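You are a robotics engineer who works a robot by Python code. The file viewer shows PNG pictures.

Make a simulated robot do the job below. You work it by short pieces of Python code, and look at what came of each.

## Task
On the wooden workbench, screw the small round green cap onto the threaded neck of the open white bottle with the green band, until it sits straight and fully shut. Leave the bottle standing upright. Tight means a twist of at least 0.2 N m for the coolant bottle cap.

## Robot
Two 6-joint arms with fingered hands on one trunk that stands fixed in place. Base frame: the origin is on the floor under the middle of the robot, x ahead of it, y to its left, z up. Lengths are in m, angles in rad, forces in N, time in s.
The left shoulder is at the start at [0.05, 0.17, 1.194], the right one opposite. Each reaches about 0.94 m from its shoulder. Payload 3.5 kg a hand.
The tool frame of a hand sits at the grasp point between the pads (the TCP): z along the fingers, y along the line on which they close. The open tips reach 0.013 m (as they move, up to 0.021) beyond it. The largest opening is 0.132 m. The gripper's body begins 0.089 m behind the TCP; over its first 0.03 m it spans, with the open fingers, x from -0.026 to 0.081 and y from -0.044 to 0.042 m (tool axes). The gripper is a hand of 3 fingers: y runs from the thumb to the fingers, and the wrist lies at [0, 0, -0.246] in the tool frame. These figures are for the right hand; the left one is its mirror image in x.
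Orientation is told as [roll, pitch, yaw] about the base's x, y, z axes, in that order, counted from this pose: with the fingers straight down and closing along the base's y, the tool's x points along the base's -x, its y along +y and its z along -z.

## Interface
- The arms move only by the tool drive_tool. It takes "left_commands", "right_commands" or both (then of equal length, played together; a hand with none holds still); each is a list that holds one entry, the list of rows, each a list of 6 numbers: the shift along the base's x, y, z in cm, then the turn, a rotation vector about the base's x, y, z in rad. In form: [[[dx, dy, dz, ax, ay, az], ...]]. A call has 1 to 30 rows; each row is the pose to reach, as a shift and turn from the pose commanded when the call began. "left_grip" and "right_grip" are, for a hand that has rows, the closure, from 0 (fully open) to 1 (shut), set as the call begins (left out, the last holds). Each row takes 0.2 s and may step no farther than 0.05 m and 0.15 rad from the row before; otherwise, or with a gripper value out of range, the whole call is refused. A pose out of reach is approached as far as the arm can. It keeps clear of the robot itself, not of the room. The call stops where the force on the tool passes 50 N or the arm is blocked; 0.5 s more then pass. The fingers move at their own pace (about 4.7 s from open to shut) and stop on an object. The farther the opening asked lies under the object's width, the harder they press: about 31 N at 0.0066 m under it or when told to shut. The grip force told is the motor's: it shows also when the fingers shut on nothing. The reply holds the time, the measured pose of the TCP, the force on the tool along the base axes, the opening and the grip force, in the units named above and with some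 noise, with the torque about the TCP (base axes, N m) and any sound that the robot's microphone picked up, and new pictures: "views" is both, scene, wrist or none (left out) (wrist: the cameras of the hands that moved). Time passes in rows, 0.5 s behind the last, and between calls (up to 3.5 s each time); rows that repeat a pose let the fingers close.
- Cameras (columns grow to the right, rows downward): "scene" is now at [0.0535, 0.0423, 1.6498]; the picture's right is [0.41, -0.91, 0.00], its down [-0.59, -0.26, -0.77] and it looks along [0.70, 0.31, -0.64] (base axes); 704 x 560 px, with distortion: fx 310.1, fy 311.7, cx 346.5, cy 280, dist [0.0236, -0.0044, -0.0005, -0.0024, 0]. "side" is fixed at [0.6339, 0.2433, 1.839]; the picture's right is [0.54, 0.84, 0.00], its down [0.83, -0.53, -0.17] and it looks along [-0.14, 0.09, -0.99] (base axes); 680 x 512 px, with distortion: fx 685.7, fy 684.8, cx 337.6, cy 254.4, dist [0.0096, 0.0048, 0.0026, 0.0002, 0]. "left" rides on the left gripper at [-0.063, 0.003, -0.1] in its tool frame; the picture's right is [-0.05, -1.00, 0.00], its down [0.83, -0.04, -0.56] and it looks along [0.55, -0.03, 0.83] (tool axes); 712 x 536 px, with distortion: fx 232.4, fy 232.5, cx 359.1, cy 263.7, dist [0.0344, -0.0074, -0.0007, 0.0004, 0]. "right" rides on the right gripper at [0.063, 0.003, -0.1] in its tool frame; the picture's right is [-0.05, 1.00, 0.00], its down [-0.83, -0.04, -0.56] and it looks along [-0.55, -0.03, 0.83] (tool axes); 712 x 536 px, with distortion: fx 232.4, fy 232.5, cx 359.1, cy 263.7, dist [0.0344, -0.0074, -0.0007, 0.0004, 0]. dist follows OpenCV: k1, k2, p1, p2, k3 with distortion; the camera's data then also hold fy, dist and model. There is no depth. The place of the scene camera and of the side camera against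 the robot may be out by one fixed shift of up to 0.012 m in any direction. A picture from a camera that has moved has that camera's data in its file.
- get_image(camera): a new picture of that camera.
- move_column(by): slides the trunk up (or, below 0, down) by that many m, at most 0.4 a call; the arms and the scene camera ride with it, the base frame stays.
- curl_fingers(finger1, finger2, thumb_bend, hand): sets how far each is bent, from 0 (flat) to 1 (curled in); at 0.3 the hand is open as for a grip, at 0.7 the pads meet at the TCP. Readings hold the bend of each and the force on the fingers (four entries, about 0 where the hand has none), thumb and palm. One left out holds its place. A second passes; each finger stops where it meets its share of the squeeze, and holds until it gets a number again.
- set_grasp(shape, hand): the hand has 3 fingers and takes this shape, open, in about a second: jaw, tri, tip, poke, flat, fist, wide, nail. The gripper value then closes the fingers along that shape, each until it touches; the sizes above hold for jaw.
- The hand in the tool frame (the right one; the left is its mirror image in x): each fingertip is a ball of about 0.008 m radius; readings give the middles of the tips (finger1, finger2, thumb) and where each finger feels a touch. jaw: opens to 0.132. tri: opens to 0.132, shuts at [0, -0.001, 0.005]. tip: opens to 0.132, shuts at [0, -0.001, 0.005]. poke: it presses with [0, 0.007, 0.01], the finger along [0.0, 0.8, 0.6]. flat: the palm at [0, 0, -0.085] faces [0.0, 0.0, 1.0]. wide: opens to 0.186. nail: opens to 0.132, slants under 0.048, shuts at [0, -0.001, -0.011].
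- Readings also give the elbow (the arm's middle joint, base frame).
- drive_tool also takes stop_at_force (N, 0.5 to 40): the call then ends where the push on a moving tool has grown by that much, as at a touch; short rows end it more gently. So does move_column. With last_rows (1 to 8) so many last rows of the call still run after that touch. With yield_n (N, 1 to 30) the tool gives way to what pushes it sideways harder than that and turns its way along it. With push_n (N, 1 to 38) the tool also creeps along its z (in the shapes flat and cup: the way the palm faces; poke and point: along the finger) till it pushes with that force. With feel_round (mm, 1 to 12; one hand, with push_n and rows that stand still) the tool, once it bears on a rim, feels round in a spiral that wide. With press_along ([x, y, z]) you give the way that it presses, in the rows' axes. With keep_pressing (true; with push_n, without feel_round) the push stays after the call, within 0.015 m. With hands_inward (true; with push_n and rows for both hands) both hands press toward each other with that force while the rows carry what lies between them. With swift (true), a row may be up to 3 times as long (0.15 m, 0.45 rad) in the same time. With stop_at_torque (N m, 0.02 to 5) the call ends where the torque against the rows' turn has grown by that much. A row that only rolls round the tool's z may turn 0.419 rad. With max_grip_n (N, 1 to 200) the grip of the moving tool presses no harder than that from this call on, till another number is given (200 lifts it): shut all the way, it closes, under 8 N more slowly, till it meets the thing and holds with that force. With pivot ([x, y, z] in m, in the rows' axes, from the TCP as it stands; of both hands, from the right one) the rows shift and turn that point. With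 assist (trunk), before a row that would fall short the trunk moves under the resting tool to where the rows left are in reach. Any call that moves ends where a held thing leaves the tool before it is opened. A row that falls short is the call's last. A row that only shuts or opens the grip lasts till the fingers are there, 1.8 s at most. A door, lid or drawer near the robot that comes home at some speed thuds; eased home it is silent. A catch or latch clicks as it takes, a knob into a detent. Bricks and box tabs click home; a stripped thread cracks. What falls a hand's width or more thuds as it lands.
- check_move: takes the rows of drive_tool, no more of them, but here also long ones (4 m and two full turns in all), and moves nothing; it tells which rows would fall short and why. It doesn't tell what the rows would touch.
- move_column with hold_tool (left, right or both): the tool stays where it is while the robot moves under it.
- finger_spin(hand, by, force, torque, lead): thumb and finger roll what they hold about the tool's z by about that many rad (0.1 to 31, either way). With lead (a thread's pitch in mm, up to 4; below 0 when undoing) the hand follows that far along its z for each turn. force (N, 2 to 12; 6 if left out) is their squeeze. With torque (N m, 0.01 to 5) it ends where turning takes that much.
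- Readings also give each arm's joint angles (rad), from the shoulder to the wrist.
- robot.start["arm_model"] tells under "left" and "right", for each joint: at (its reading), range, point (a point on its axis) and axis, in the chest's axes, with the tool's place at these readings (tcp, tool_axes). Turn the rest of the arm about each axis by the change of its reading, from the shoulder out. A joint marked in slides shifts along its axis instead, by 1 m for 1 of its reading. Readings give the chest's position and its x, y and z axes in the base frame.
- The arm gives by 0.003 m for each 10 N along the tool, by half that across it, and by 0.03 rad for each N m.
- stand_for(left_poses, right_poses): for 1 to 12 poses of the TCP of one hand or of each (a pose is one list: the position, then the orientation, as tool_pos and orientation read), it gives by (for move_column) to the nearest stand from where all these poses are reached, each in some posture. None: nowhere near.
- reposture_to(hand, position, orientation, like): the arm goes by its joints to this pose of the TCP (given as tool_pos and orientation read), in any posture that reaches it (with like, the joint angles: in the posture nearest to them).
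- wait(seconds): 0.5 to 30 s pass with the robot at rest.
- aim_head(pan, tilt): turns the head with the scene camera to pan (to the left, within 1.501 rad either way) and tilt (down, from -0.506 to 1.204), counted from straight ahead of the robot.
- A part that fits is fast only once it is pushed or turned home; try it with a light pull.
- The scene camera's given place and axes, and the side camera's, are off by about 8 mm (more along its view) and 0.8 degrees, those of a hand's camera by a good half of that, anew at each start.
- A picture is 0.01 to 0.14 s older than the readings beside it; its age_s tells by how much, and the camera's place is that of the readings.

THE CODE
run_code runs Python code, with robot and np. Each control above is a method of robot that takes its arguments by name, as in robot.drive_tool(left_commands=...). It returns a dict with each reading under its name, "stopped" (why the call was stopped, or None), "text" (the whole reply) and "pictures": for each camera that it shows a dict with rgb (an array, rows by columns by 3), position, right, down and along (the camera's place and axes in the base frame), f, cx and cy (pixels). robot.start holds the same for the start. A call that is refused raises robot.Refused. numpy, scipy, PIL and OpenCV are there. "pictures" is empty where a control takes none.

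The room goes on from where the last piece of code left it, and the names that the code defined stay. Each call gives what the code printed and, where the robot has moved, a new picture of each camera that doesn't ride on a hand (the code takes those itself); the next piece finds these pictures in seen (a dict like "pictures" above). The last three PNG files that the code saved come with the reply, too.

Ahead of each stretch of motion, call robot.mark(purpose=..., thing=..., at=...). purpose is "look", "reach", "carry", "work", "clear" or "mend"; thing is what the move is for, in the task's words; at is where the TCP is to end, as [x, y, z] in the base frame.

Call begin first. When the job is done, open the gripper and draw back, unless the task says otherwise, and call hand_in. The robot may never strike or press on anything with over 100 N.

Request:
begin()

```text
The code runs in /workdir/runs/start0.
t: 0.0
left_tool_pos: [0.4731, 0.476, 1.195]
left_orientation: [0.004, -0.006, -0.002]
left_force: [0.5, 0.4, 0.2]
left_moment: [-0.02, 0.0, 0.01]
left_gripper_width: 0.1318
left_finger_force: 0.0
left_shape: jaw
left_bend: [0.3, 0.3, 0.3]
left_finger forces: [0.0, 0.0, 0.0, 0.0, 0.0, 0.0]
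left_fingertips: [[-0.012, 0.0739, 0.0044], [0.0124, 0.0734, 0.0054], [-0.0003, -0.0747, 0.004]]
left_joint angles: [0.627, 2.016, 0.0, 0.155, 0.0, -2.011, 0.944]
left_elbow: [0.3966, 0.4224, 1.3987]
right_tool_pos: [0.557, -0.0151, 1.1953]
right_orientation: [-0.001, 0.0, -0.001]
right_force: [0.0, -1.3, 0.2]
right_moment: [0.02, -0.01, -0.02]
right_gripper_width: 0.1318
right_finger_force: 0.0
right_shape: jaw
right_bend: [0.3, 0.3, 0.3]
right_finger forces: [0.1, 0.1, 0.1, 0.0, 0.1, 0.0]
right_fingertips: [[0.0121, 0.0743, 0.005], [-0.0117, 0.0737, 0.0048], [-0.0003, -0.0747, 0.0036]]
right_joint angles: [-0.295, 2.009, 0.0, 0.166, 0.0, -2.009, -1.276]
right_elbow: [0.4715, -0.0435, 1.3987]
trunk travel left (down, up): [-0.679, 0.031]
chest position: [-0.0001, 0.0013, 1.193]
chest axes: [[1.0, 0.0, -0.0001], [0.0, 1.0, -0.0005], [0.0001, 0.0005, 1.0]]
head pan, tilt: [0.417, 0.7]
at 0 s; pictures: scene, side
```

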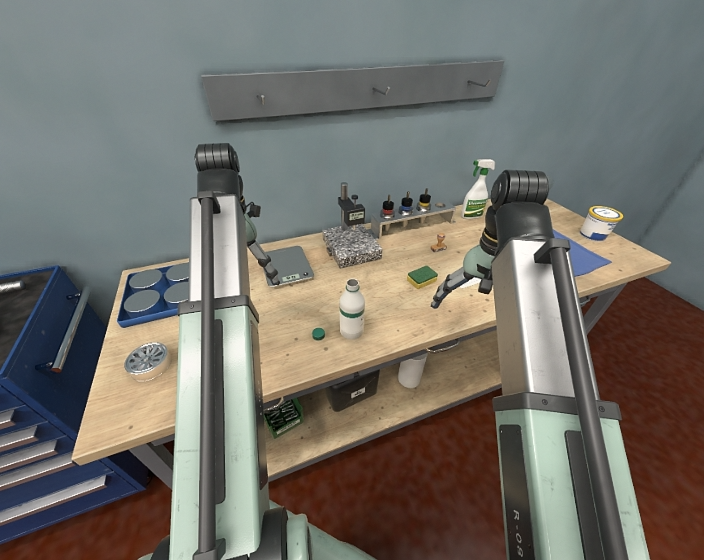

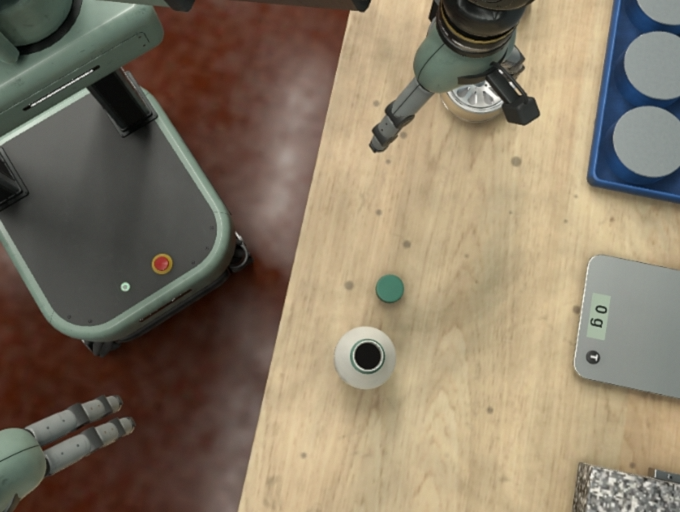

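```python
import cv2, json
from PIL import Image
S=robot.start
print(S.keys())
for k,v in S['pictures'].items():
    print(k,{a:(b if a!='rgb' else b.shape) for a,b in v.items()})
print(json.dumps(S['arm_model'],default=lambda x:np.array(x).tolist()))
def crop(p,x0,y0,x1,y1,s,name):
    im=Image.fromarray(p['rgb'][y0:y1,x0:x1]).resize(((x1-x0)*s,(y1-y0)*s),Image.BICUBIC); im.save(name)
crop(S['pictures']['scene'],295,265,385,355,10,'a.png')
crop(S['pictures']['side'],315,260,425,400,7,'b.png')
```

```text
dict_keys(['stopped', 'text', 't', 'left_tool_pos', 'left_orientation', 'left_force', 'left_moment', 'left_gripper_width', 'left_finger_force', 'left_shape', 'left_bend', 'left_finger forces', 'left_fingertips', 'left_joint angles', 'left_elbow', 'right_tool_pos', 'right_orientation', 'right_force', 'right_moment', 'right_gripper_width', 'right_finger_force', 'right_shape', 'right_bend', 'right_finger forces', 'right_fingertips', 'right_joint angles', 'right_elbow', 'trunk travel left (down, up)', 'chest position', 'chest axes', 'head pan, tilt', 'pictures', 'arm_model'])
scene {'position': array([0.0535, 0.0423, 1.6498]), 'right': array([ 4.052e-01, -9.142e-01,  5.000e-04]), 'down': array([-0.5884, -0.2612, -0.7652]), 'along': array([ 0.6997,  0.3098, -0.6438]), 'f': 310.1, 'cx': 346.5, 'cy': 280.0, 'fy': 311.7, 'dist': array([ 0.0236, -0.0044, -0.0005, -0.0024,  0.    ]), 'model': 'radial', 'age_s': 0.096, 'rgb': (560, 704, 3)}
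right {'position': array([ 0.4947, -0.0111,  1.2956]), 'right': array([ 0.0511,  0.9987, -0.0015]), 'down': array([ 0.8309, -0.0417,  0.5549]), 'along': array([ 0.5541, -0.0296, -0.8319]), 'f': 232.4, 'cx': 359.1, 'cy': 263.7, 'fy': 232.5, 'dist': array([ 0.0344, -0.0074, -0.0007,  0.0004,  0.    ]), 'model': 'radial', 'age_s': 0.077, 'rgb': (536, 712, 3)}
left {'position': array([0.5344, 0.4791, 1.2946]), 'right': array([ 0.0511, -0.9986, -0.0035]), 'down': array([-0.8333, -0.0446,  0.551 ]), 'along': array([-0.5504, -0.0253, -0.8345]), 'f': 232.4, 'cx': 359.1, 'cy': 263.7, 'fy': 232.5, 'dist': array([ 0.0344, -0.0074, -0.0007,  0.0004,  0.    ]), 'model': 'radial', 'age_s': 0.081, 'rgb': (536, 712, 3)}
side {'position': array([0.6339, 0.2433, 1.839 ]), 'right': array([0.5413, 0.8409, 0.    ]), 'down': array([ 0.8288, -0.5335, -0.1686]), 'along': array([-0.1417,  0.0912, -0.9857]), 'f': 685.7, 'cx': 337.6, 'cy': 254.4, 'fy': 684.8, 'dist': array([0.0096, 0.0048, 0.0026, 0.0002, 0.    ]), 'model': 'radial', 'age_s': 0.088, 'rgb': (512, 680, 3)}
{"left": {"at": [0.62622, 2.01586, 0.00017, 0.15568, -0.00017, -2.0101, 0.94457], "range": [[-1.8675, 1.8675], [0.66323, 2.40855], [0.0, 0.0], [0.0, 0.27925], [-2.86234, 2.86234], [-2.00713, 2.00713], [-3.00197, 3.00197]], "point": [[0.0499, 0.1694, -0.1292], [0.0499, 0.1694, 0.0008], [0.2693, 0.328, 0.13], [0.3978, 0.4209, 0.2058], [0.3978, 0.4209, 0.2058], [0.471, 0.4738, 0.2488], [0.4713, 0.4741, 0.1838]], "axis": [[-0.0001, -0.0005, 1.0], [0.5861, -0.8103, -0.0004], [0.0, 0.0, 0.0], [0.7313, 0.5288, 0.4308], [-0.7313, -0.5288, -0.4308], [0.5861, -0.8102, -0.0005], [-0.0047, -0.004, 1.0]], "slides": [false, false, false, true, false, false, false], "tcp": [0.4721, 0.4748, 0.0025], "tool_axes": [[-1.0, 0.0, -0.0047], [0.0, 1.0,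 0.004], [0.0047, 0.004, -1.0]]}, "right": {"at": [-0.29566, 2.00922, 0.0, 0.16616, 0.0, -2.00922, -1.27531], "range": [[-1.8675, 1.8675], [0.66323, 2.40855], [0.0, 0.0], [0.0, 0.27925], [-2.86234, 2.86234], [-2.00713, 2.00713], [-3.00197, 3.00197]], "point": [[0.0499, -0.1706, -0.1294], [0.0499, -0.1706, 0.0006], [0.3098, -0.0916, 0.128], [0.4711, -0.0425, 0.2071], [0.4711, -0.0425, 0.2071], [0.5577, -0.0162, 0.2496], [0.5577, -0.0161, 0.1846]], "axis": [[0.0001, 0.0005, -1.0], [0.2913, -0.9566, -0.0005], [0.0, 0.0, 0.0], [0.8661, 0.2635, 0.4247], [0.8661, 0.2635, 0.4247], [0.2913, -0.9566, -0.0004], [0.0001, 0.0005, -1.0]], "slides": [false, false, false, true, false, false, false], "tcp": [0.5577, -0.016, 0.0032], "tool_axes": [[-1.0, 0.0, -0.0001], [0.0, 1.0, 0.0005], [0.0001, 0.0005, -1.0]]}}
at 0 s; pictures: a.png, b.png
```

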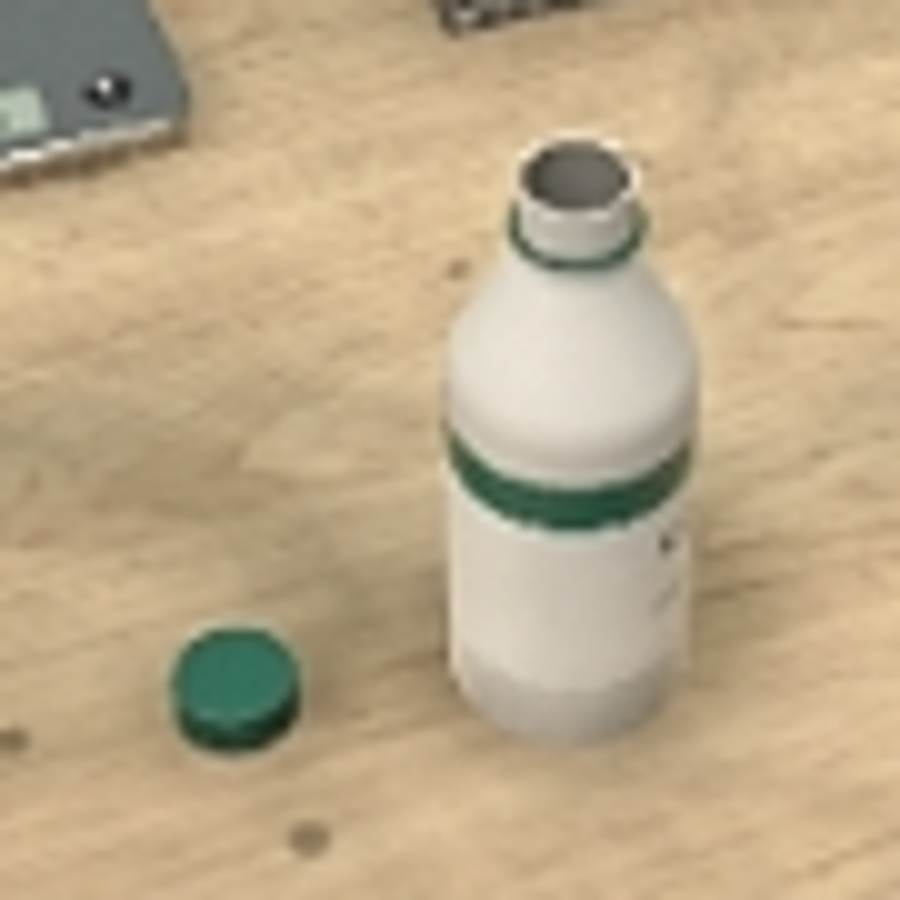

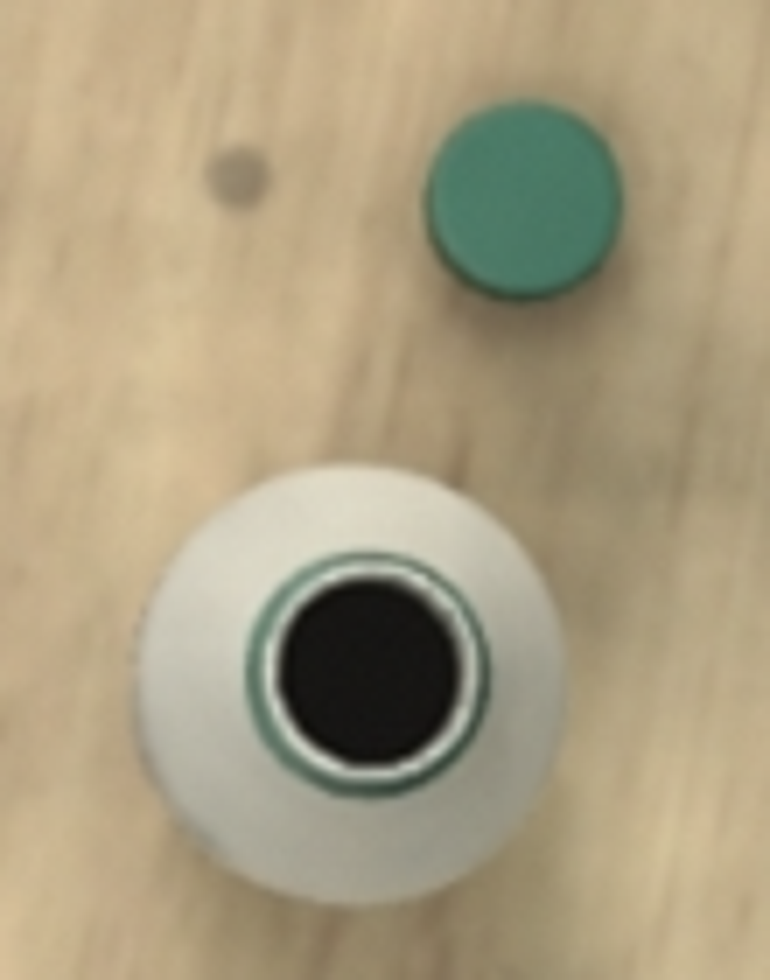

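```python
def ray(p,u,v):
    K=np.array([[p['f'],0,p['cx']],[0,p.get('fy',p['f']),p['cy']],[0,0,1.]])
    x,y=cv2.undistortPoints(np.array([[[u,v]]],float),K,np.array(p.get('dist',np.zeros(5)),float))[0,0]
    d=np.array(p['right'])*x+np.array(p['down'])*y+np.array(p['along']); return np.array(p['position']),d/np.linalg.norm(d)
def proj(p,X):
    X=np.atleast_2d(X)-np.array(p['position'])
    c=np.stack([X@p['right'],X@p['down'],X@p['along']],1)
    K=np.array([[p['f'],0,p['cx']],[0,p.get('fy',p['f']),p['cy']],[0,0,1.]])
    return cv2.projectPoints(c,np.zeros(3),np.zeros(3),K,np.array(p['dist'],float))[0][:,0]
def tri(rs):
    A=np.zeros((3,3));b=np.zeros(3)
    for o,d in rs:
        M=np.eye(3)-np.outer(d,d);A+=M;b+=M@o
    X=np.linalg.solve(A,b)
    return X,[np.linalg.norm(np.cross(X-o,d)) for o,d in rs]
def atz(p,u,v,z):
    o,d=ray(p,u,v); return o+d*(z-o[2])/d[2]
P=S['pictures']
print('mouth',tri([ray(P['scene'],295+57.7-.5,265+17.5-.5),ray(P['side'],315+370/7-.5,260+670/7-.5)]))
print('cap',tri([ray(P['scene'],295+23.6-.5,265+67.6-.5),ray(P['side'],315+525/7-.5,260+197/7-.5)]))
print('knot',tri([ray(P['scene'],295+31-.5,265+83.9-.5),ray(P['side'],315+239/7-.5,260+179/7-.5)]))
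Image.fromarray(P['left']['rgb']).save('a.png');Image.fromarray(P['right']['rgb']).save('b.png')
```

```text
mouth (array([0.63566688, 0.28086061, 1.11353621]), [np.float64(0.00236607673544502), np.float64(0.0023660767354449683)])
cap (array([0.57761823, 0.36353542, 0.9344119 ]), [np.float64(0.003075142592415072), np.float64(0.003075142592414928)])
knot (array([0.54371739, 0.32161345, 0.91928382]), [np.float64(0.003697616255586), np.float64(0.003697616255586229)])
at 0 s; pictures: a.png, b.png
```

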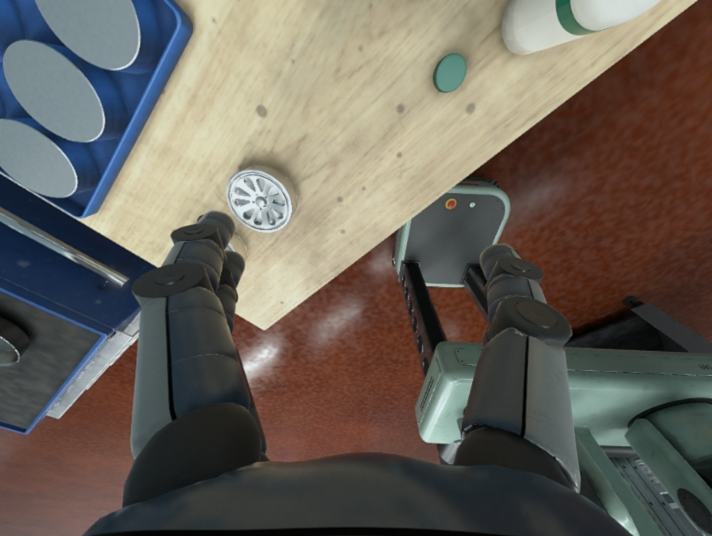

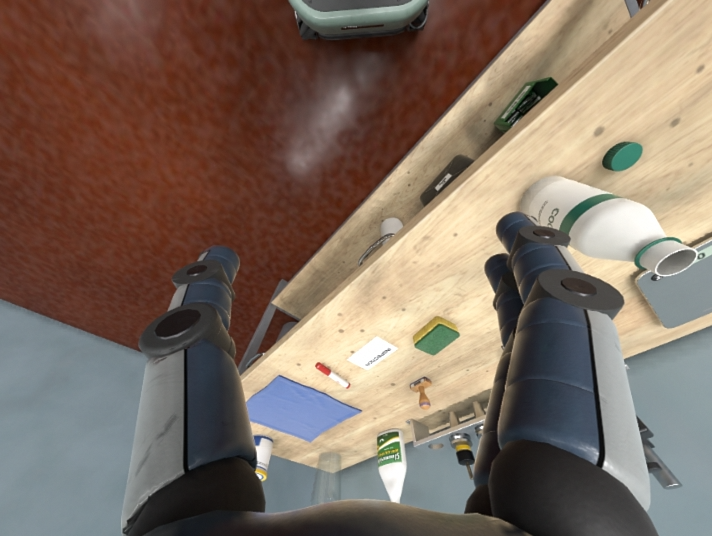

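```python
crop(P['left'],380,0,580,130,5,'a.png')
crop(P['right'],512,110,712,300,5,'b.png')
```

```text
at 0 s; pictures: a.png, b.png
```

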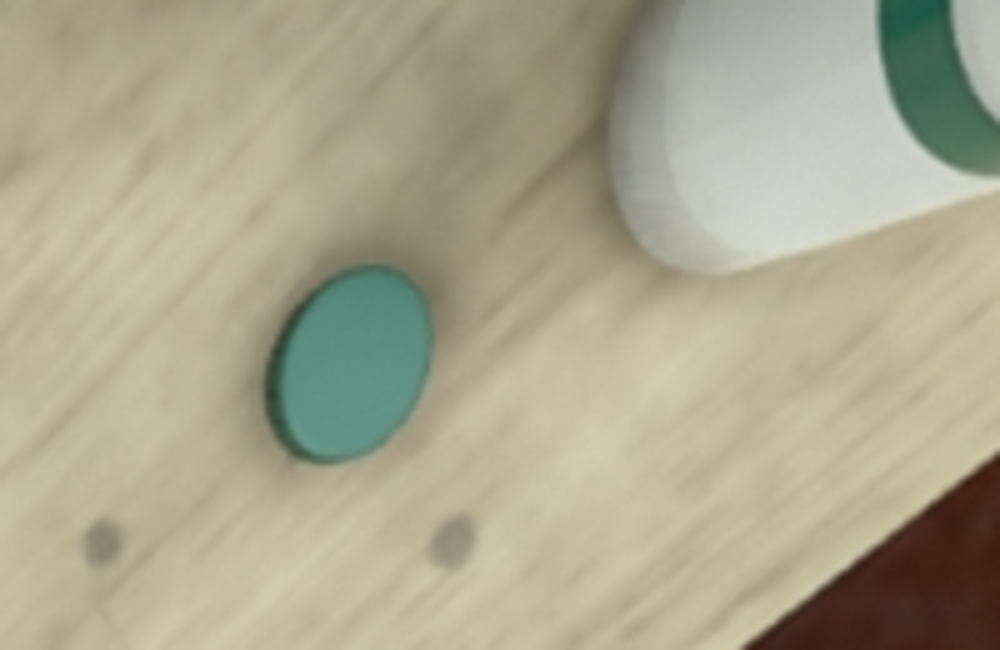

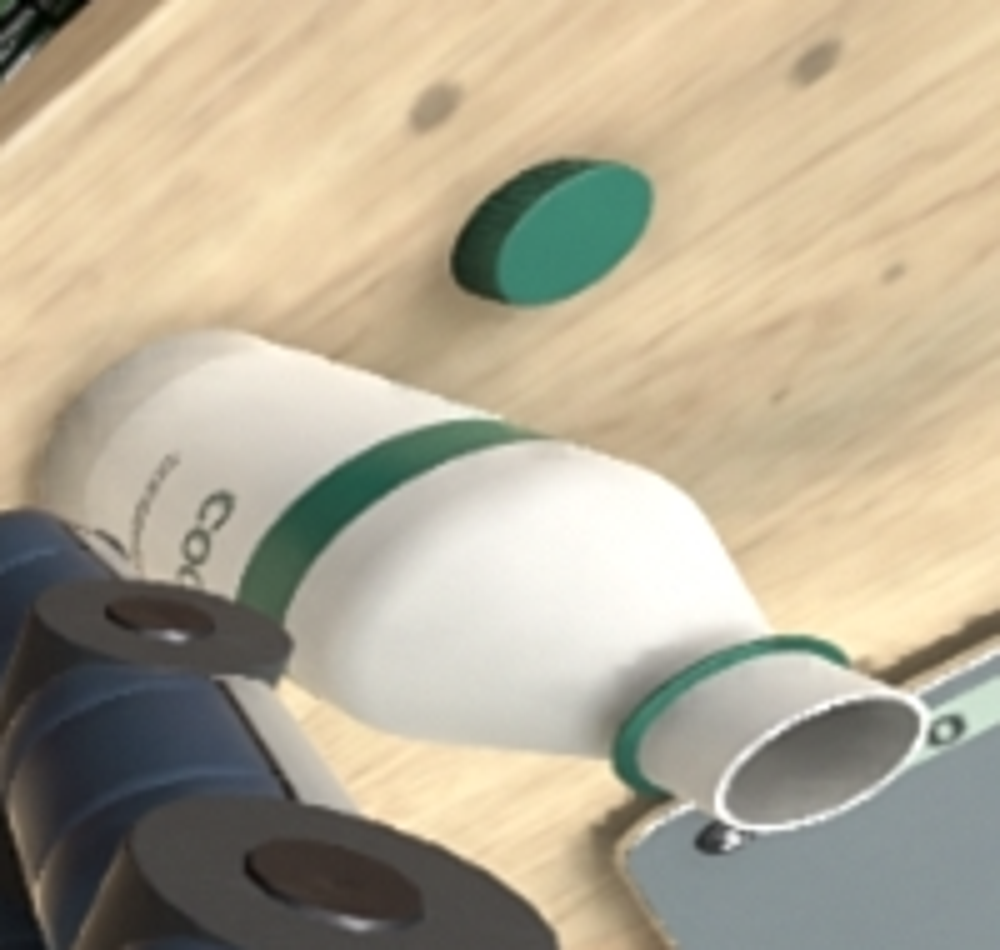

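```python
obs={'mouth':{'scene':(295+57.7-.5,265+17.5-.5),'side':(315+370/7-.5,260+670/7-.5),'right':(512+823/5-.5,110+760/5-.5)},
'cap':{'scene':(295+23.6-.5,265+67.6-.5),'side':(315+525/7-.5,260+197/7-.5),'right':(512+575/5-.5,110+234/5-.5),'left':(380+355/5-.5,363/5-.5)},
'knot':{'scene':(295+31-.5,265+83.9-.5),'side':(315+239/7-.5,260+179/7-.5),'right':(512+436/5-.5,110+107/5-.5),'left':(380+453/5-.5,541/5-.5)},
'knot2':{'scene':(295+1.2-.5,265+74-.5),'side':(407,244),'right':(512+815/5-.5,110+62/5-.5),'left':(380+103/5-.5,543/5-.5)}}
np.set_printoptions(precision=4,suppress=True,linewidth=150)
for n,o in obs.items():
    X,e=tri([ray(P[c],*uv) for c,uv in o.items()]);print(n,X,np.array(e))
    if 'left' in o:
        X,e=tri([ray(P[c],*o[c]) for c in('left','right')]);print('  hands',X,np.array(e))
# sizes
print('cap d',196/7/685.7*(1.839-.934)/1.0, 'neck',218/7/685.7*(1.839-1.113),'inner',185/7/685.7*(1.839-1.113),'body',428/7/685.7*(1.839-1.04))
```

```text
mouth [0.6361 0.2811 1.1081] [0.0046 0.0022 0.0036]
cap [0.5779 0.3671 0.9254] [0.005  0.0052 0.0015 0.0053]
  hands [0.5767 0.3699 0.9206] [0.0016 0.0016]
knot [0.5442 0.3252 0.9097] [0.0048 0.0062 0.0011 0.0057]
  hands [0.5431 0.3282 0.9047] [0.0019 0.0019]
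knot2 [0.5396 0.4219 0.9119] [0.0051 0.0047 0.0025 0.0042]
  hands [0.5384 0.4242 0.9067] [0.0016 0.0016]
cap d 0.036954936561178355 neck 0.03297318694139461 inner 0.027981832954853222 body 0.07124565095106147
at 0 s; pictures: none, as the robot has not moved
```

```python
from scipy.spatial.transform import Rotation as Ro, Slerp
from scipy.optimize import least_squares
R0=np.diag([-1.,1,-1])
def Rof(rpy): return Ro.from_euler('xyz',rpy).as_matrix()@R0
def rpyof(R): return Ro.from_matrix(R@R0.T).as_euler('xyz')
AM=S['arm_model']
def fk(h,q,chest=np.array([0,0.0013,1.193])):
    m=AM[h];p=np.array(m['tcp'],float);R=np.array(m['tool_axes'],float).T
    for i in range(6,-1,-1):
        a=np.array(m['axis'][i],float);d=q[i]-m['at'][i]
        if not a.any(): continue
        a/=np.linalg.norm(a)
        if m['slides'][i]: p=p+a*d
        else:
            Q=Ro.from_rotvec(a*d).as_matrix();o=np.array(m['point'][i]);p=o+Q@(p-o);R=Q@R
    return p+chest,R
def ik(h,p,R,q0):
    def f(q):
        a,B=fk(h,q);return np.r_[a-p,0.3*Ro.from_matrix(B@R.T).as_rotvec(),1e-4*(q-q0)]
    return least_squares(f,np.array(q0,float)).x
cmd={'left':[np.array([0.4728,0.476,1.195]),Rof([0,0,0])],'right':[np.array([0.5573,-0.015,1.1953]),Rof([0,0,0])]}
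def rows(h,poses):
    p0,Q0=cmd[h]
    return [[ [float(x) for x in np.r_[(p-p0)*100,Ro.from_matrix(R@Q0.T).as_rotvec()]] for p,R in poses]]
def ease(n):
    t=np.arange(1,n+1)/n; return 0.35*t+0.65*(3*t**2-2*t**3)
def path(h,p1,R1,n,via=None):
    p0,Q0=cmd[h];rv=Ro.from_matrix(R1@Q0.T).as_rotvec();out=[]
    for s in ease(n):
        p=p0+(p1-p0)*s if via is None else (1-s)**2*p0+2*s*(1-s)*np.array(via)+s*s*p1
        out.append((p,Ro.from_rotvec(rv*s).as_matrix()@Q0))
    return out
az=np.radians(70);dR=np.array([np.cos(az),np.sin(az),0]);up=np.array([0,0,1.])
RR=np.stack([up,np.cross(dR,up),dR],1)
bot=np.array([0.636,0.282,1.005])
pR=bot-dR*0.11
RL=Rof([0,0,1.55]);pL=np.array([0.577,0.369,1.0])
PL=path('left',pL,RL,22,via=[0.56,0.40,1.16]);PR=path('right',pR,RR,22,via=pR-dR*0.08+up*0.03)
for h,PP in(('left',PL),('right',PR)):
    q=np.array(S[h+'_joint angles'])
    for i,(p,R) in enumerate(PP):
        q=ik(h,p,R,q)
        if i%3==0: print(h,i,p,q,'wrist',p-0.246*R[:,2])
print(robot.check_move(left_commands=rows('left',PL),right_commands=rows('right',PR))['text'])
print('edge',atz(P['side'],350,15,.915),atz(P['side'],238,511,.915))
# overlay bottle profile
def circ(c,r,n=90):
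    t=np.linspace(0,2*np.pi,n);return np.array(c)+r*np.stack([np.cos(t),np.sin(t),0*t],1)
def overlay(p,curves,box,s,name):
    x0,y0,x1,y1=box
    im=np.array(Image.fromarray(p['rgb'][y0:y1,x0:x1]).resize(((x1-x0)*s,(y1-y0)*s),Image.BICUBIC))
    for C in curves:
        for u,v in proj(p,C): cv2.circle(im,(int((u+.5-x0)*s),int((v+.5-y0)*s)),1,(255,0,0),-1)
    Image.fromarray(im).save(name)
overlay(P['right'],[circ([.636,.282,z],r) for z,r in((.908,.036),(1.005,.036),(1.04,.036),(1.105,.0165))],(512,110,712,300),5,'a.png')
```

```text
left 0 [0.4762 0.473  1.1936] [ 0.617   2.0106 -0.      0.1576  0.0004 -2.0109  0.9847] wrist [0.4762 0.473  1.4396]
left 3 [0.4928 0.4584 1.1848] [ 0.5763  1.9928 -0.      0.1589  0.0004 -1.9932  1.1811] wrist [0.4928 0.4584 1.4308]
left 6 [0.5143 0.4386 1.1674] [ 0.5235  1.9598 -0.      0.1595  0.0004 -1.9601  1.4612] wrist [0.5143 0.4386 1.4134]
left 9 [0.5359 0.4178 1.14  ] [ 0.4707  1.91    0.      0.1582  0.0004 -1.9103  1.7821] wrist [0.5359 0.4178 1.386 ]
left 12 [0.5539 0.3991 1.1037] [ 0.4258  1.8457  0.      0.1549  0.0004 -1.846   2.1054] wrist [0.5539 0.3991 1.3497]
left 15 [0.5665 0.3843 1.0628] [ 0.3924  1.774   0.      0.1507  0.0004 -1.7743  2.3966] wrist [0.5665 0.3843 1.3088]
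left 18 [0.5738 0.3743 1.025 ] [ 0.3709  1.7077  0.      0.1473  0.0004 -1.708   2.6249] wrist [0.5738 0.3743 1.271 ]
left 21 [0.577 0.369 1.   ] [ 0.36    1.6636  0.      0.1455  0.0004 -1.6639  2.7608] wrist [0.577 0.369 1.246]
right 0 [ 0.5578 -0.0103  1.189 ] [-0.2881  1.9949 -0.      0.1668  0.0366 -2.0056 -1.2387] wrist [ 0.5627 -0.0175  1.4348]
right 3 [0.5608 0.0129 1.1586] [-0.2496  1.9261  0.      0.1711  0.2242 -1.9757 -1.0613] wrist [ 0.5869 -0.0325  1.399 ]
right 6 [0.5656 0.0452 1.119 ] [-0.1967  1.8186 -0.      0.1696  0.4873 -1.8891 -0.8379] wrist [ 0.6105 -0.0576  1.338 ]
right 9 [0.572  0.0808 1.0795] [-0.1484  1.6793 -0.      0.1578  0.7757 -1.735  -0.6342] wrist [ 0.6181 -0.0842  1.256 ]
right 12 [0.5795 0.1152 1.0467] [-0.1268  1.5221 -0.      0.1379  1.0636 -1.5311 -0.4911] wrist [ 0.6028 -0.0985  1.1663]
right 15 [0.5873 0.1445 1.0238] [-0.1455  1.3717 -0.      0.1169  1.3488 -1.3151 -0.4219] wrist [ 0.5708 -0.0926  1.0874]
right 18 [0.5941 0.1662 1.0107] [-0.1966  1.257  -0.      0.1017  1.6191 -1.1322 -0.418 ] wrist [ 0.5368 -0.072   1.0326]
right 21 [0.5984 0.1786 1.005 ] [-0.2458  1.1952 -0.      0.0943  1.8135 -1.0223 -0.4441] wrist [ 0.5142 -0.0525  1.005 ]
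every row is in reach
left fingertips at the last pose, as now bent (base frame): [[0.503, 0.382, 0.996], [0.502, 0.358, 0.995], [0.651, 0.367, 0.996]]
right fingertips at the last pose, as now bent (base frame): [[0.67, 0.158, 1.018], [0.67, 0.158, 0.994], [0.53, 0.208, 1.006]]
edge [0.213  0.5356 0.915 ] [0.7124 0.0411 0.915 ]
at 0 s; pictures: scene, side, a.png
```

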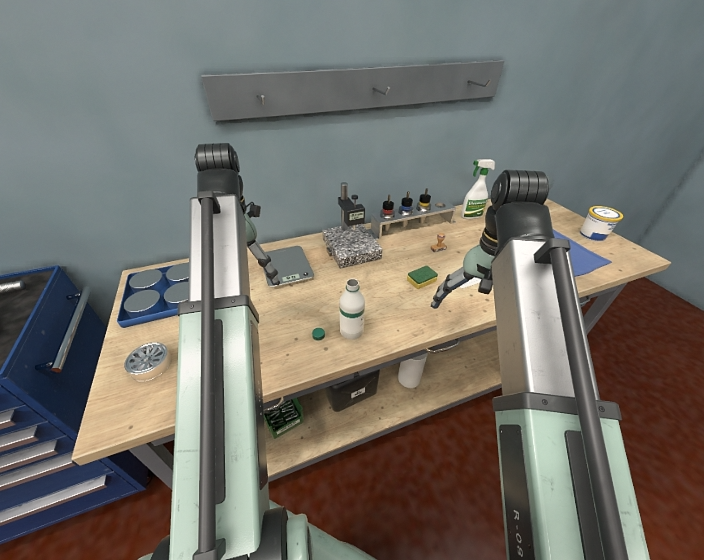

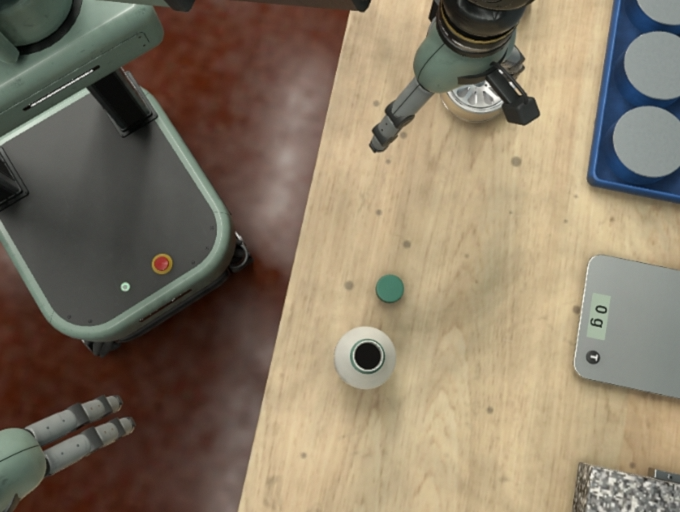

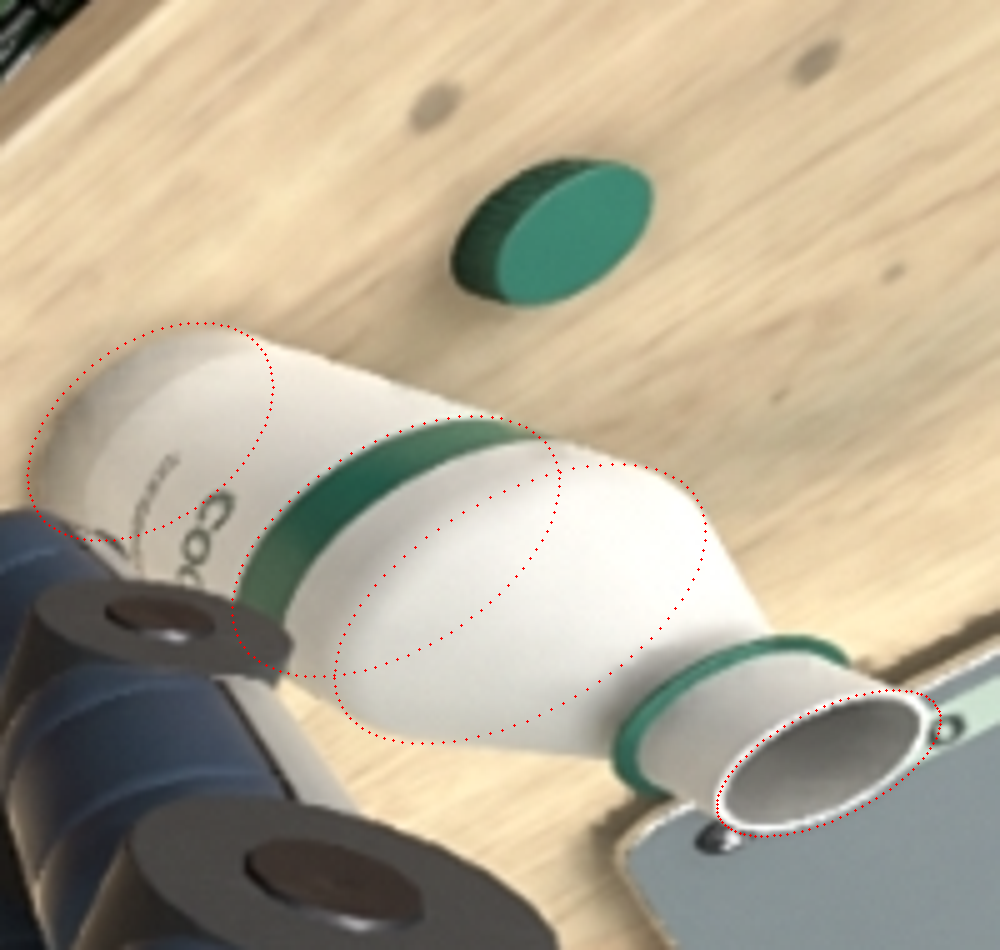

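```python
def go(L=None,R=None,**kw):
    a={}
    if L is not None:a['left_commands']=rows('left',L)
    if R is not None:a['right_commands']=rows('right',R)
    r=robot.drive_tool(**a,**kw)
    for h,PP in(('left',L),('right',R)):
        if PP is not None:
            cmd[h]=[np.array(PP[-1][0]),PP[-1][1]] if not r['stopped'] else [np.array(r[h+'_tool_pos']),Rof(r[h+'_orientation'])]
    print(r['text']);return r
robot.mark(purpose='reach',thing='small round green cap (left hand), white bottle (right hand)',at=pL.tolist())
r1=go(PL,PR,left_grip=0.5,right_grip=0.12,views='wrist')
P1=r1['pictures']
Image.fromarray(P1['left']['rgb']).save('a.png');Image.fromarray(P1['right']['rgb']).save('b.png')
```

```text
t: 6.0
left_tool_pos: [0.5761, 0.3682, 0.9999]
left_orientation: [0.007, -0.006, 1.545]
left_force: [0.3, -0.6, 0.1]
left_moment: [-0.01, -0.01, -0.03]
left_gripper_width: 0.0656
left_finger_force: 0.0
left_shape: jaw
left_bend: [0.5, 0.5, 0.5]
left_finger forces: [0.1, 0.0, 0.0, 0.0, 0.0, 0.1]
left_fingertips: [[-0.0115, 0.0411, 0.0047], [0.0127, 0.0409, 0.0048], [-0.0004, -0.0412, 0.0034]]
left_joint angles: [0.358, 1.667, 0.0, 0.145, -0.007, -1.67, 2.759]
left_elbow: [0.4837, 0.3336, 1.2385]
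right_tool_pos: [0.5982, 0.1786, 1.0073]
right_orientation: [0.004, 1.566, -1.914]
right_force: [0.7, -1.4, 0.6]
right_moment: [-0.04, 0.01, 0.03]
right_gripper_width: 0.1149
right_finger_force: 0.1
right_shape: jaw
right_bend: [0.35, 0.35, 0.35]
right_finger forces: [0.0, 0.0, 0.0, 0.0, 0.0, 0.1]
right_fingertips: [[0.0119, 0.0666, 0.0046], [-0.0121, 0.0659, 0.005], [-0.0003, -0.0672, 0.0043]]
right_joint angles: [-0.244, 1.203, 0.0, 0.094, 1.805, -1.021, -0.433]
right_elbow: [0.4235, -0.0768, 1.0436]
left joints allow a turn about the tool's z of: [5.76, -0.175]
right joints allow a turn about the tool's z of: [3.316, -2.443]
trunk travel left (down, up): [-0.679, 0.031]
chest position: [-0.0, 0.0012, 1.193]
chest axes: [[1.0, 0.0, -0.0002], [0.0, 1.0, -0.0004], [0.0002, 0.0004, 1.0]]
head pan, tilt: [0.417, 0.7]
at 6 s; pictures: scene, side, a.png, b.png
```

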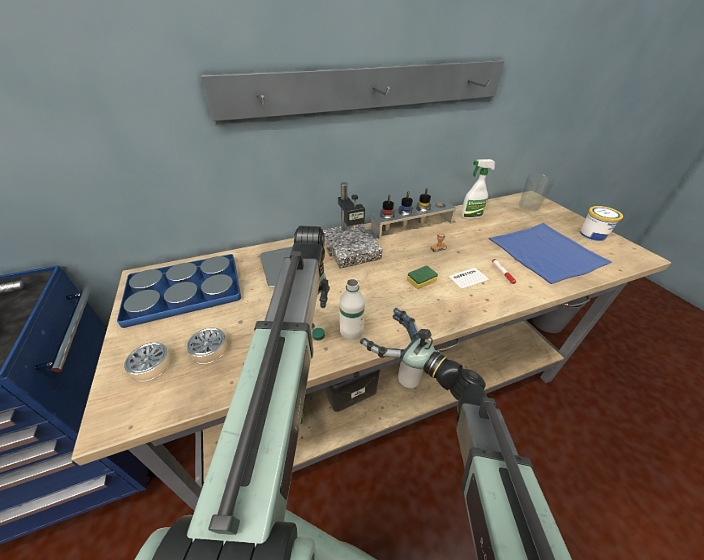

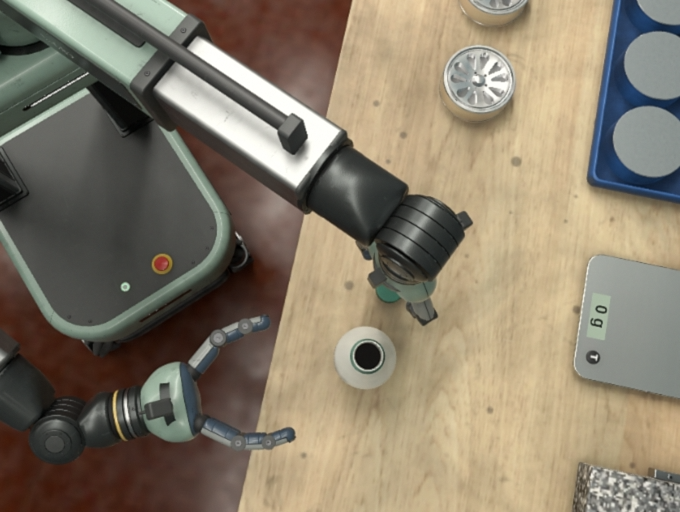

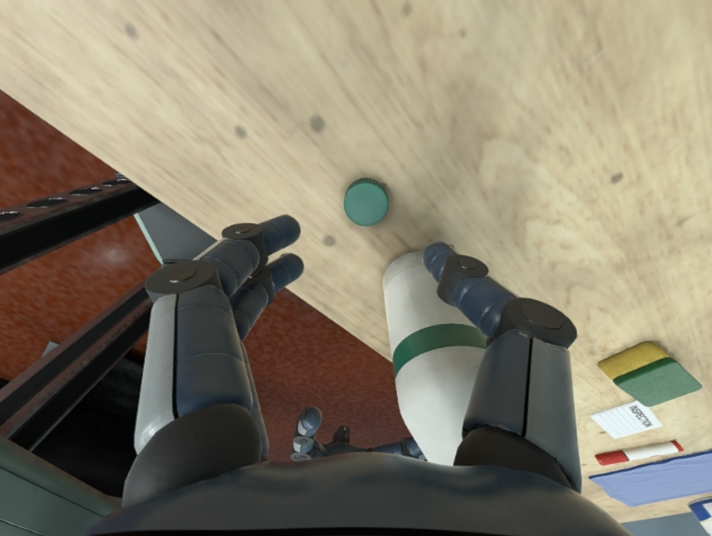

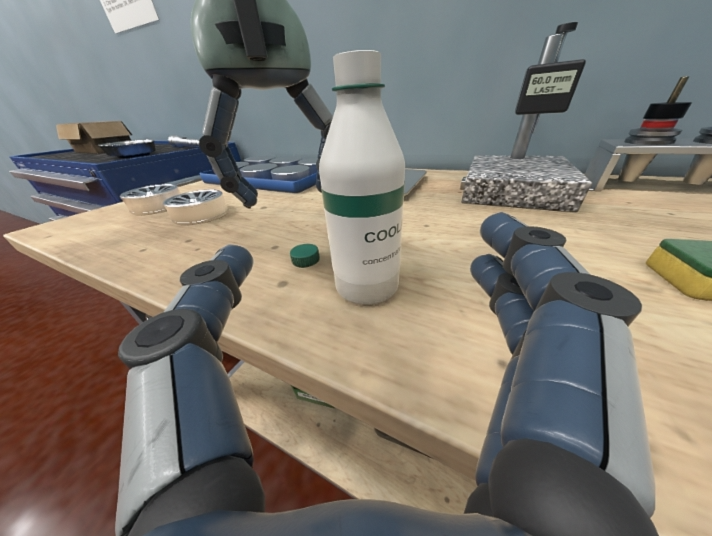

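```python
def tips(r,h):
    return np.array(r[h+'_tool_pos'])+np.array(r[h+'_fingertips'])@Rof(r[h+'_orientation']).T
def ball(p,c,r=0.008):
    d=c-p['position'];d/=np.linalg.norm(d);a=np.cross(d,[0.3,0.2,1]);a/=np.linalg.norm(a);b=np.cross(d,a);t=np.linspace(0,2*np.pi,50)
    return c+r*(np.outer(np.cos(t),a)+np.outer(np.sin(t),b))
capc=np.array([.577,.369,.922])
cs=lambda p:[circ(capc,.0187,40),circ(capc-[0,0,.016],.0187,40)]+[ball(p,c) for h in('left','right') for c in tips(r1,h)]+[circ([.636,.282,z],r) for z,r in((.908,.036),(1.005,.036),(1.105,.0165))]
overlay(P1['left'],cs(P1['left']),(225,105,475,305),5,'a.png')
overlay(P1['right'],cs(P1['right']),(200,160,530,320),4,'b.png')
overlay(P1['right'],cs(P1['right']),(300,30,420,130),8,'c.png')
```

```text
at 6 s; pictures: a.png, b.png, c.png
```

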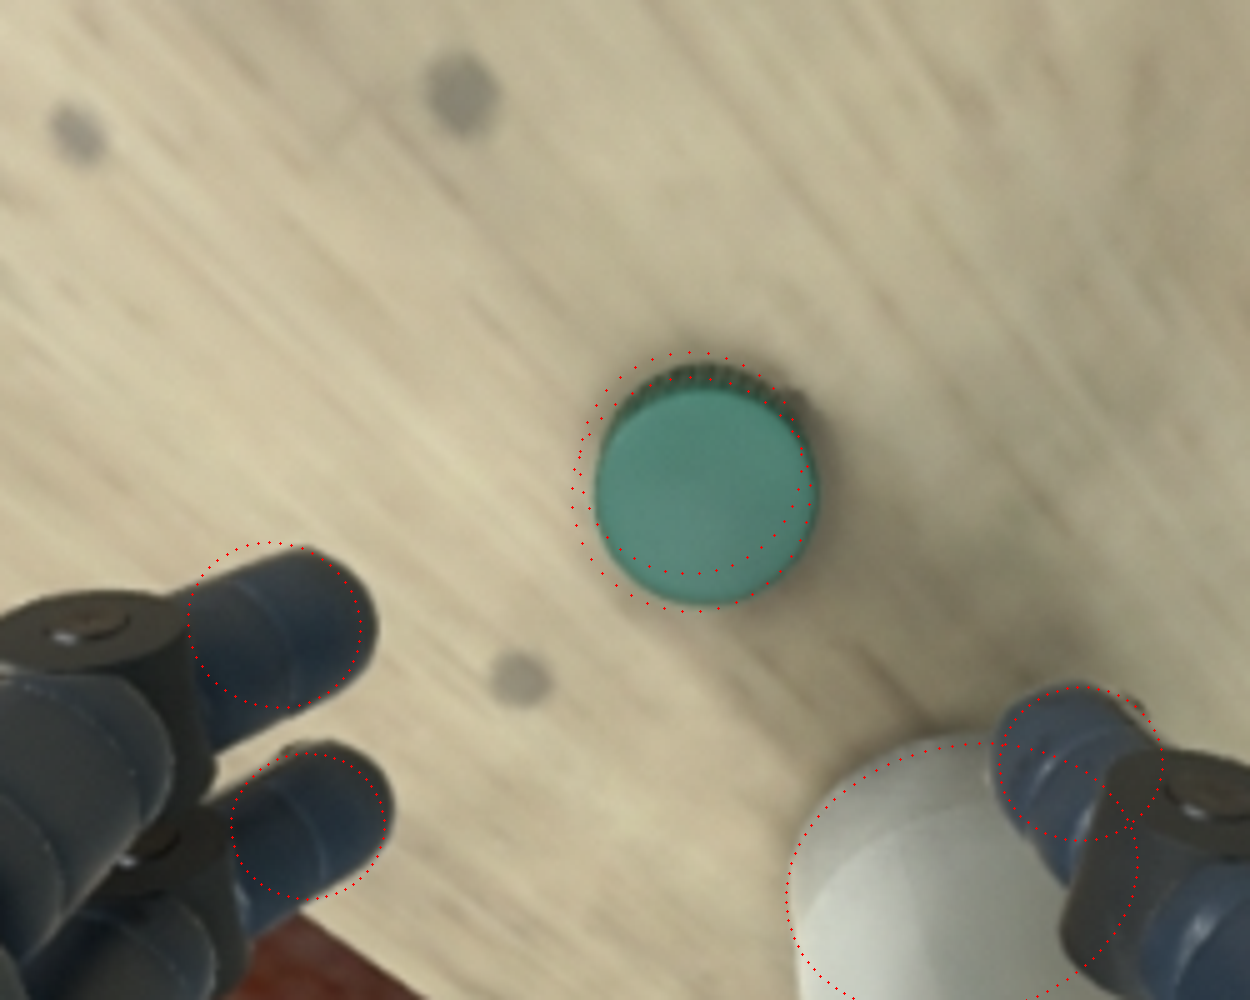

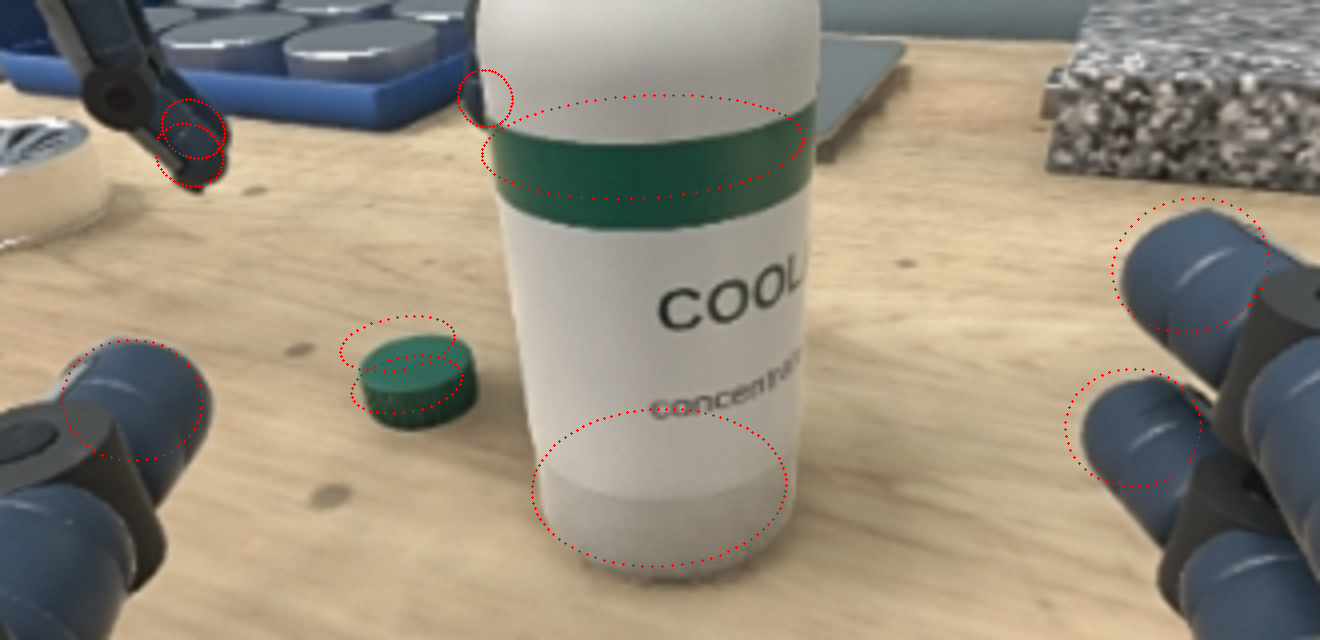

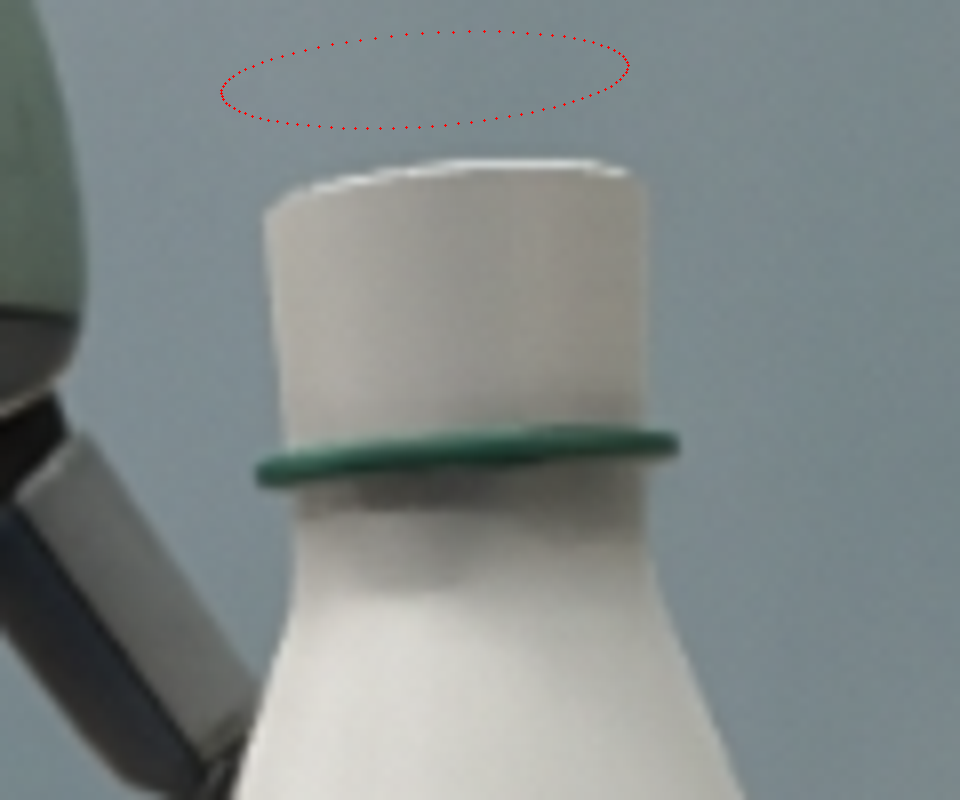

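```python
views={'scene':('scene',P['scene']),'side':('side',P['side']),'left':('left',P['left']),'right':('right',P['right']),'l1':('left',P1['left']),'r1':('right',P1['right'])}
L1=lambda x,y:(225+x/5-.5,105+y/5-.5); R1=lambda x,y:(200+x/4-.5,160+y/4-.5); R1c=lambda x,y:(300+x/8-.5,30+y/8-.5)
obs['cap'].update(l1=L1(707,496),r1=R1(416,363))
obs['knot'].update(l1=L1(521,679),r1=R1(330,496))
obs['knot2'].update(l1=L1(461,94),r1=R1(299,350))
obs['mouth'].update(r1=R1c(455,196))
obs['knot3']={'l1':L1(78,133),'side':(378.5,212),'left':(399,155)}
obs['ring']={'r1':R1c(467,456),'side':(315+368/7-.5,260+675/7-.5),'right':(512+733/5-.5,110+717/5-.5)}
tl=tips(r1,'left');tr=tips(r1,'right')
known=[('l1',tl[0],L1(285,626)),('l1',tl[1],L1(313,820)),('l1',tl[2],L1(1078,760)),('r1',tr[0],R1(1198,274)),('r1',tr[1],R1(1147,435)),('r1',tr[2],R1(139,399)),('r1',tl[1],R1(195,159))]
cams=['scene','side','left','right']
def corr(p,e):
    M=np.stack([p['right'],p['down'],p['along']],1);M2=M@Ro.from_rotvec(e[3:]).as_matrix()
    q=dict(p);q['position']=p['position']+M@e[:3];q['right'],q['down'],q['along']=M2.T;return q
def ba():
    names=list(obs);vn=list(views)
    X0=np.array([tri([ray(views[c][1],*uv) for c,uv in obs[n].items()])[0] for n in names])
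    def unpack(x):
        E=dict(zip(cams,x[:24].reshape(4,6)));V=dict(zip(vn,x[24:24+6*len(vn)].reshape(-1,6)));X=dict(zip(names,x[24+6*len(vn):].reshape(-1,3)))
        return E,V,X,{v:corr(views[v][1],E[views[v][0]]+V[v]) for v in vn}
    def f(x):
        E,V,X,C=unpack(x);r=[]
        for c in cams:
            s=(.009,.01) if c in('scene','side') else (.003,.006)
            r+=[E[c][:3]/s[0],E[c][3:]/s[1]]
        for v in vn:r+=[V[v][:3]/.0005,V[v][3:]/.002]
        for n in names:
            for v,uv in obs[n].items(): r.append((proj(C[v],X[n])[0]-uv)/(0.7 if n!='ring' else 1.2))
        for v,Y,uv in known:r.append((proj(C[v],Y)[0]-uv)/1.5)
        r.append(np.array([X['knot'][2]-X['knot2'][2],X['knot'][2]-X['knot3'][2]])/.0003)
        r.append((X['ring']-X['mouth'])[:2]/.0003)
        return np.concatenate(r)
    s=least_squares(f,np.r_[np.zeros(24+6*len(vn)),X0.ravel()],x_scale=.001)
    sd=np.sqrt(np.diag(np.linalg.inv(s.jac.T@s.jac)))
    E,V,X,C=unpack(s.x);print('cost',s.cost,len(s.fun)-len(s.x))
    for c in cams:print(c,E[c])
    for n,d in zip(names,sd[24+6*len(vn):].reshape(-1,3)):print(n,X[n],d)
    return E,X,C
E,X,C=ba()
zc=X['cap'][2]
print('cap d',np.linalg.norm(atz(C['l1'],*L1(595,496),zc)-atz(C['l1'],*L1(820,496),zc)))
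print('neck d',np.linalg.norm(atz(C['side'],315+261/7,260+670/7,X['mouth'][2])-atz(C['side'],315+479/7,260+670/7,X['mouth'][2])))
zt=X['knot'][2];m=X['mouth']
cur=[circ(X['cap'],.0185,40),circ([*X['cap'][:2],zt],.0185,40)]+[circ([m[0],m[1],z],r) for z,r in((zt,.036),(1.005,.036),(m[2],.0165))]
overlay(C['r1'],cur,(270,30,430,320),4,'b.png');overlay(C['l1'],cur,(320,160,500,400),4,'a.png')
```

```text
cost 7.360530486932974 56
scene [-0.0003  0.0054  0.0018 -0.0056  0.0012 -0.0033]
side [ 0.0005 -0.0007  0.0074  0.      0.005   0.0016]
left [ 0.      0.0011 -0.0026  0.0067 -0.0007 -0.0012]
right [-0.0002 -0.0006  0.0011 -0.0004 -0.0059 -0.0039]
mouth [0.6372 0.2835 1.0982] [0.0007 0.001  0.0007]
cap [0.5794 0.3681 0.9145] [0.0005 0.0006 0.001 ]
knot [0.545  0.3254 0.8994] [0.0006 0.0007 0.001 ]
knot2 [0.5406 0.4231 0.8994] [0.0006 0.0007 0.0011]
knot3 [0.4819 0.4158 0.8994] [0.0008 0.0008 0.0011]
ring [0.6372 0.2835 1.0815] [0.0007 0.001  0.0008]
cap d 0.037227140561279945
neck d 0.03294818868748494
at 6 s; pictures: b.png, a.png
```

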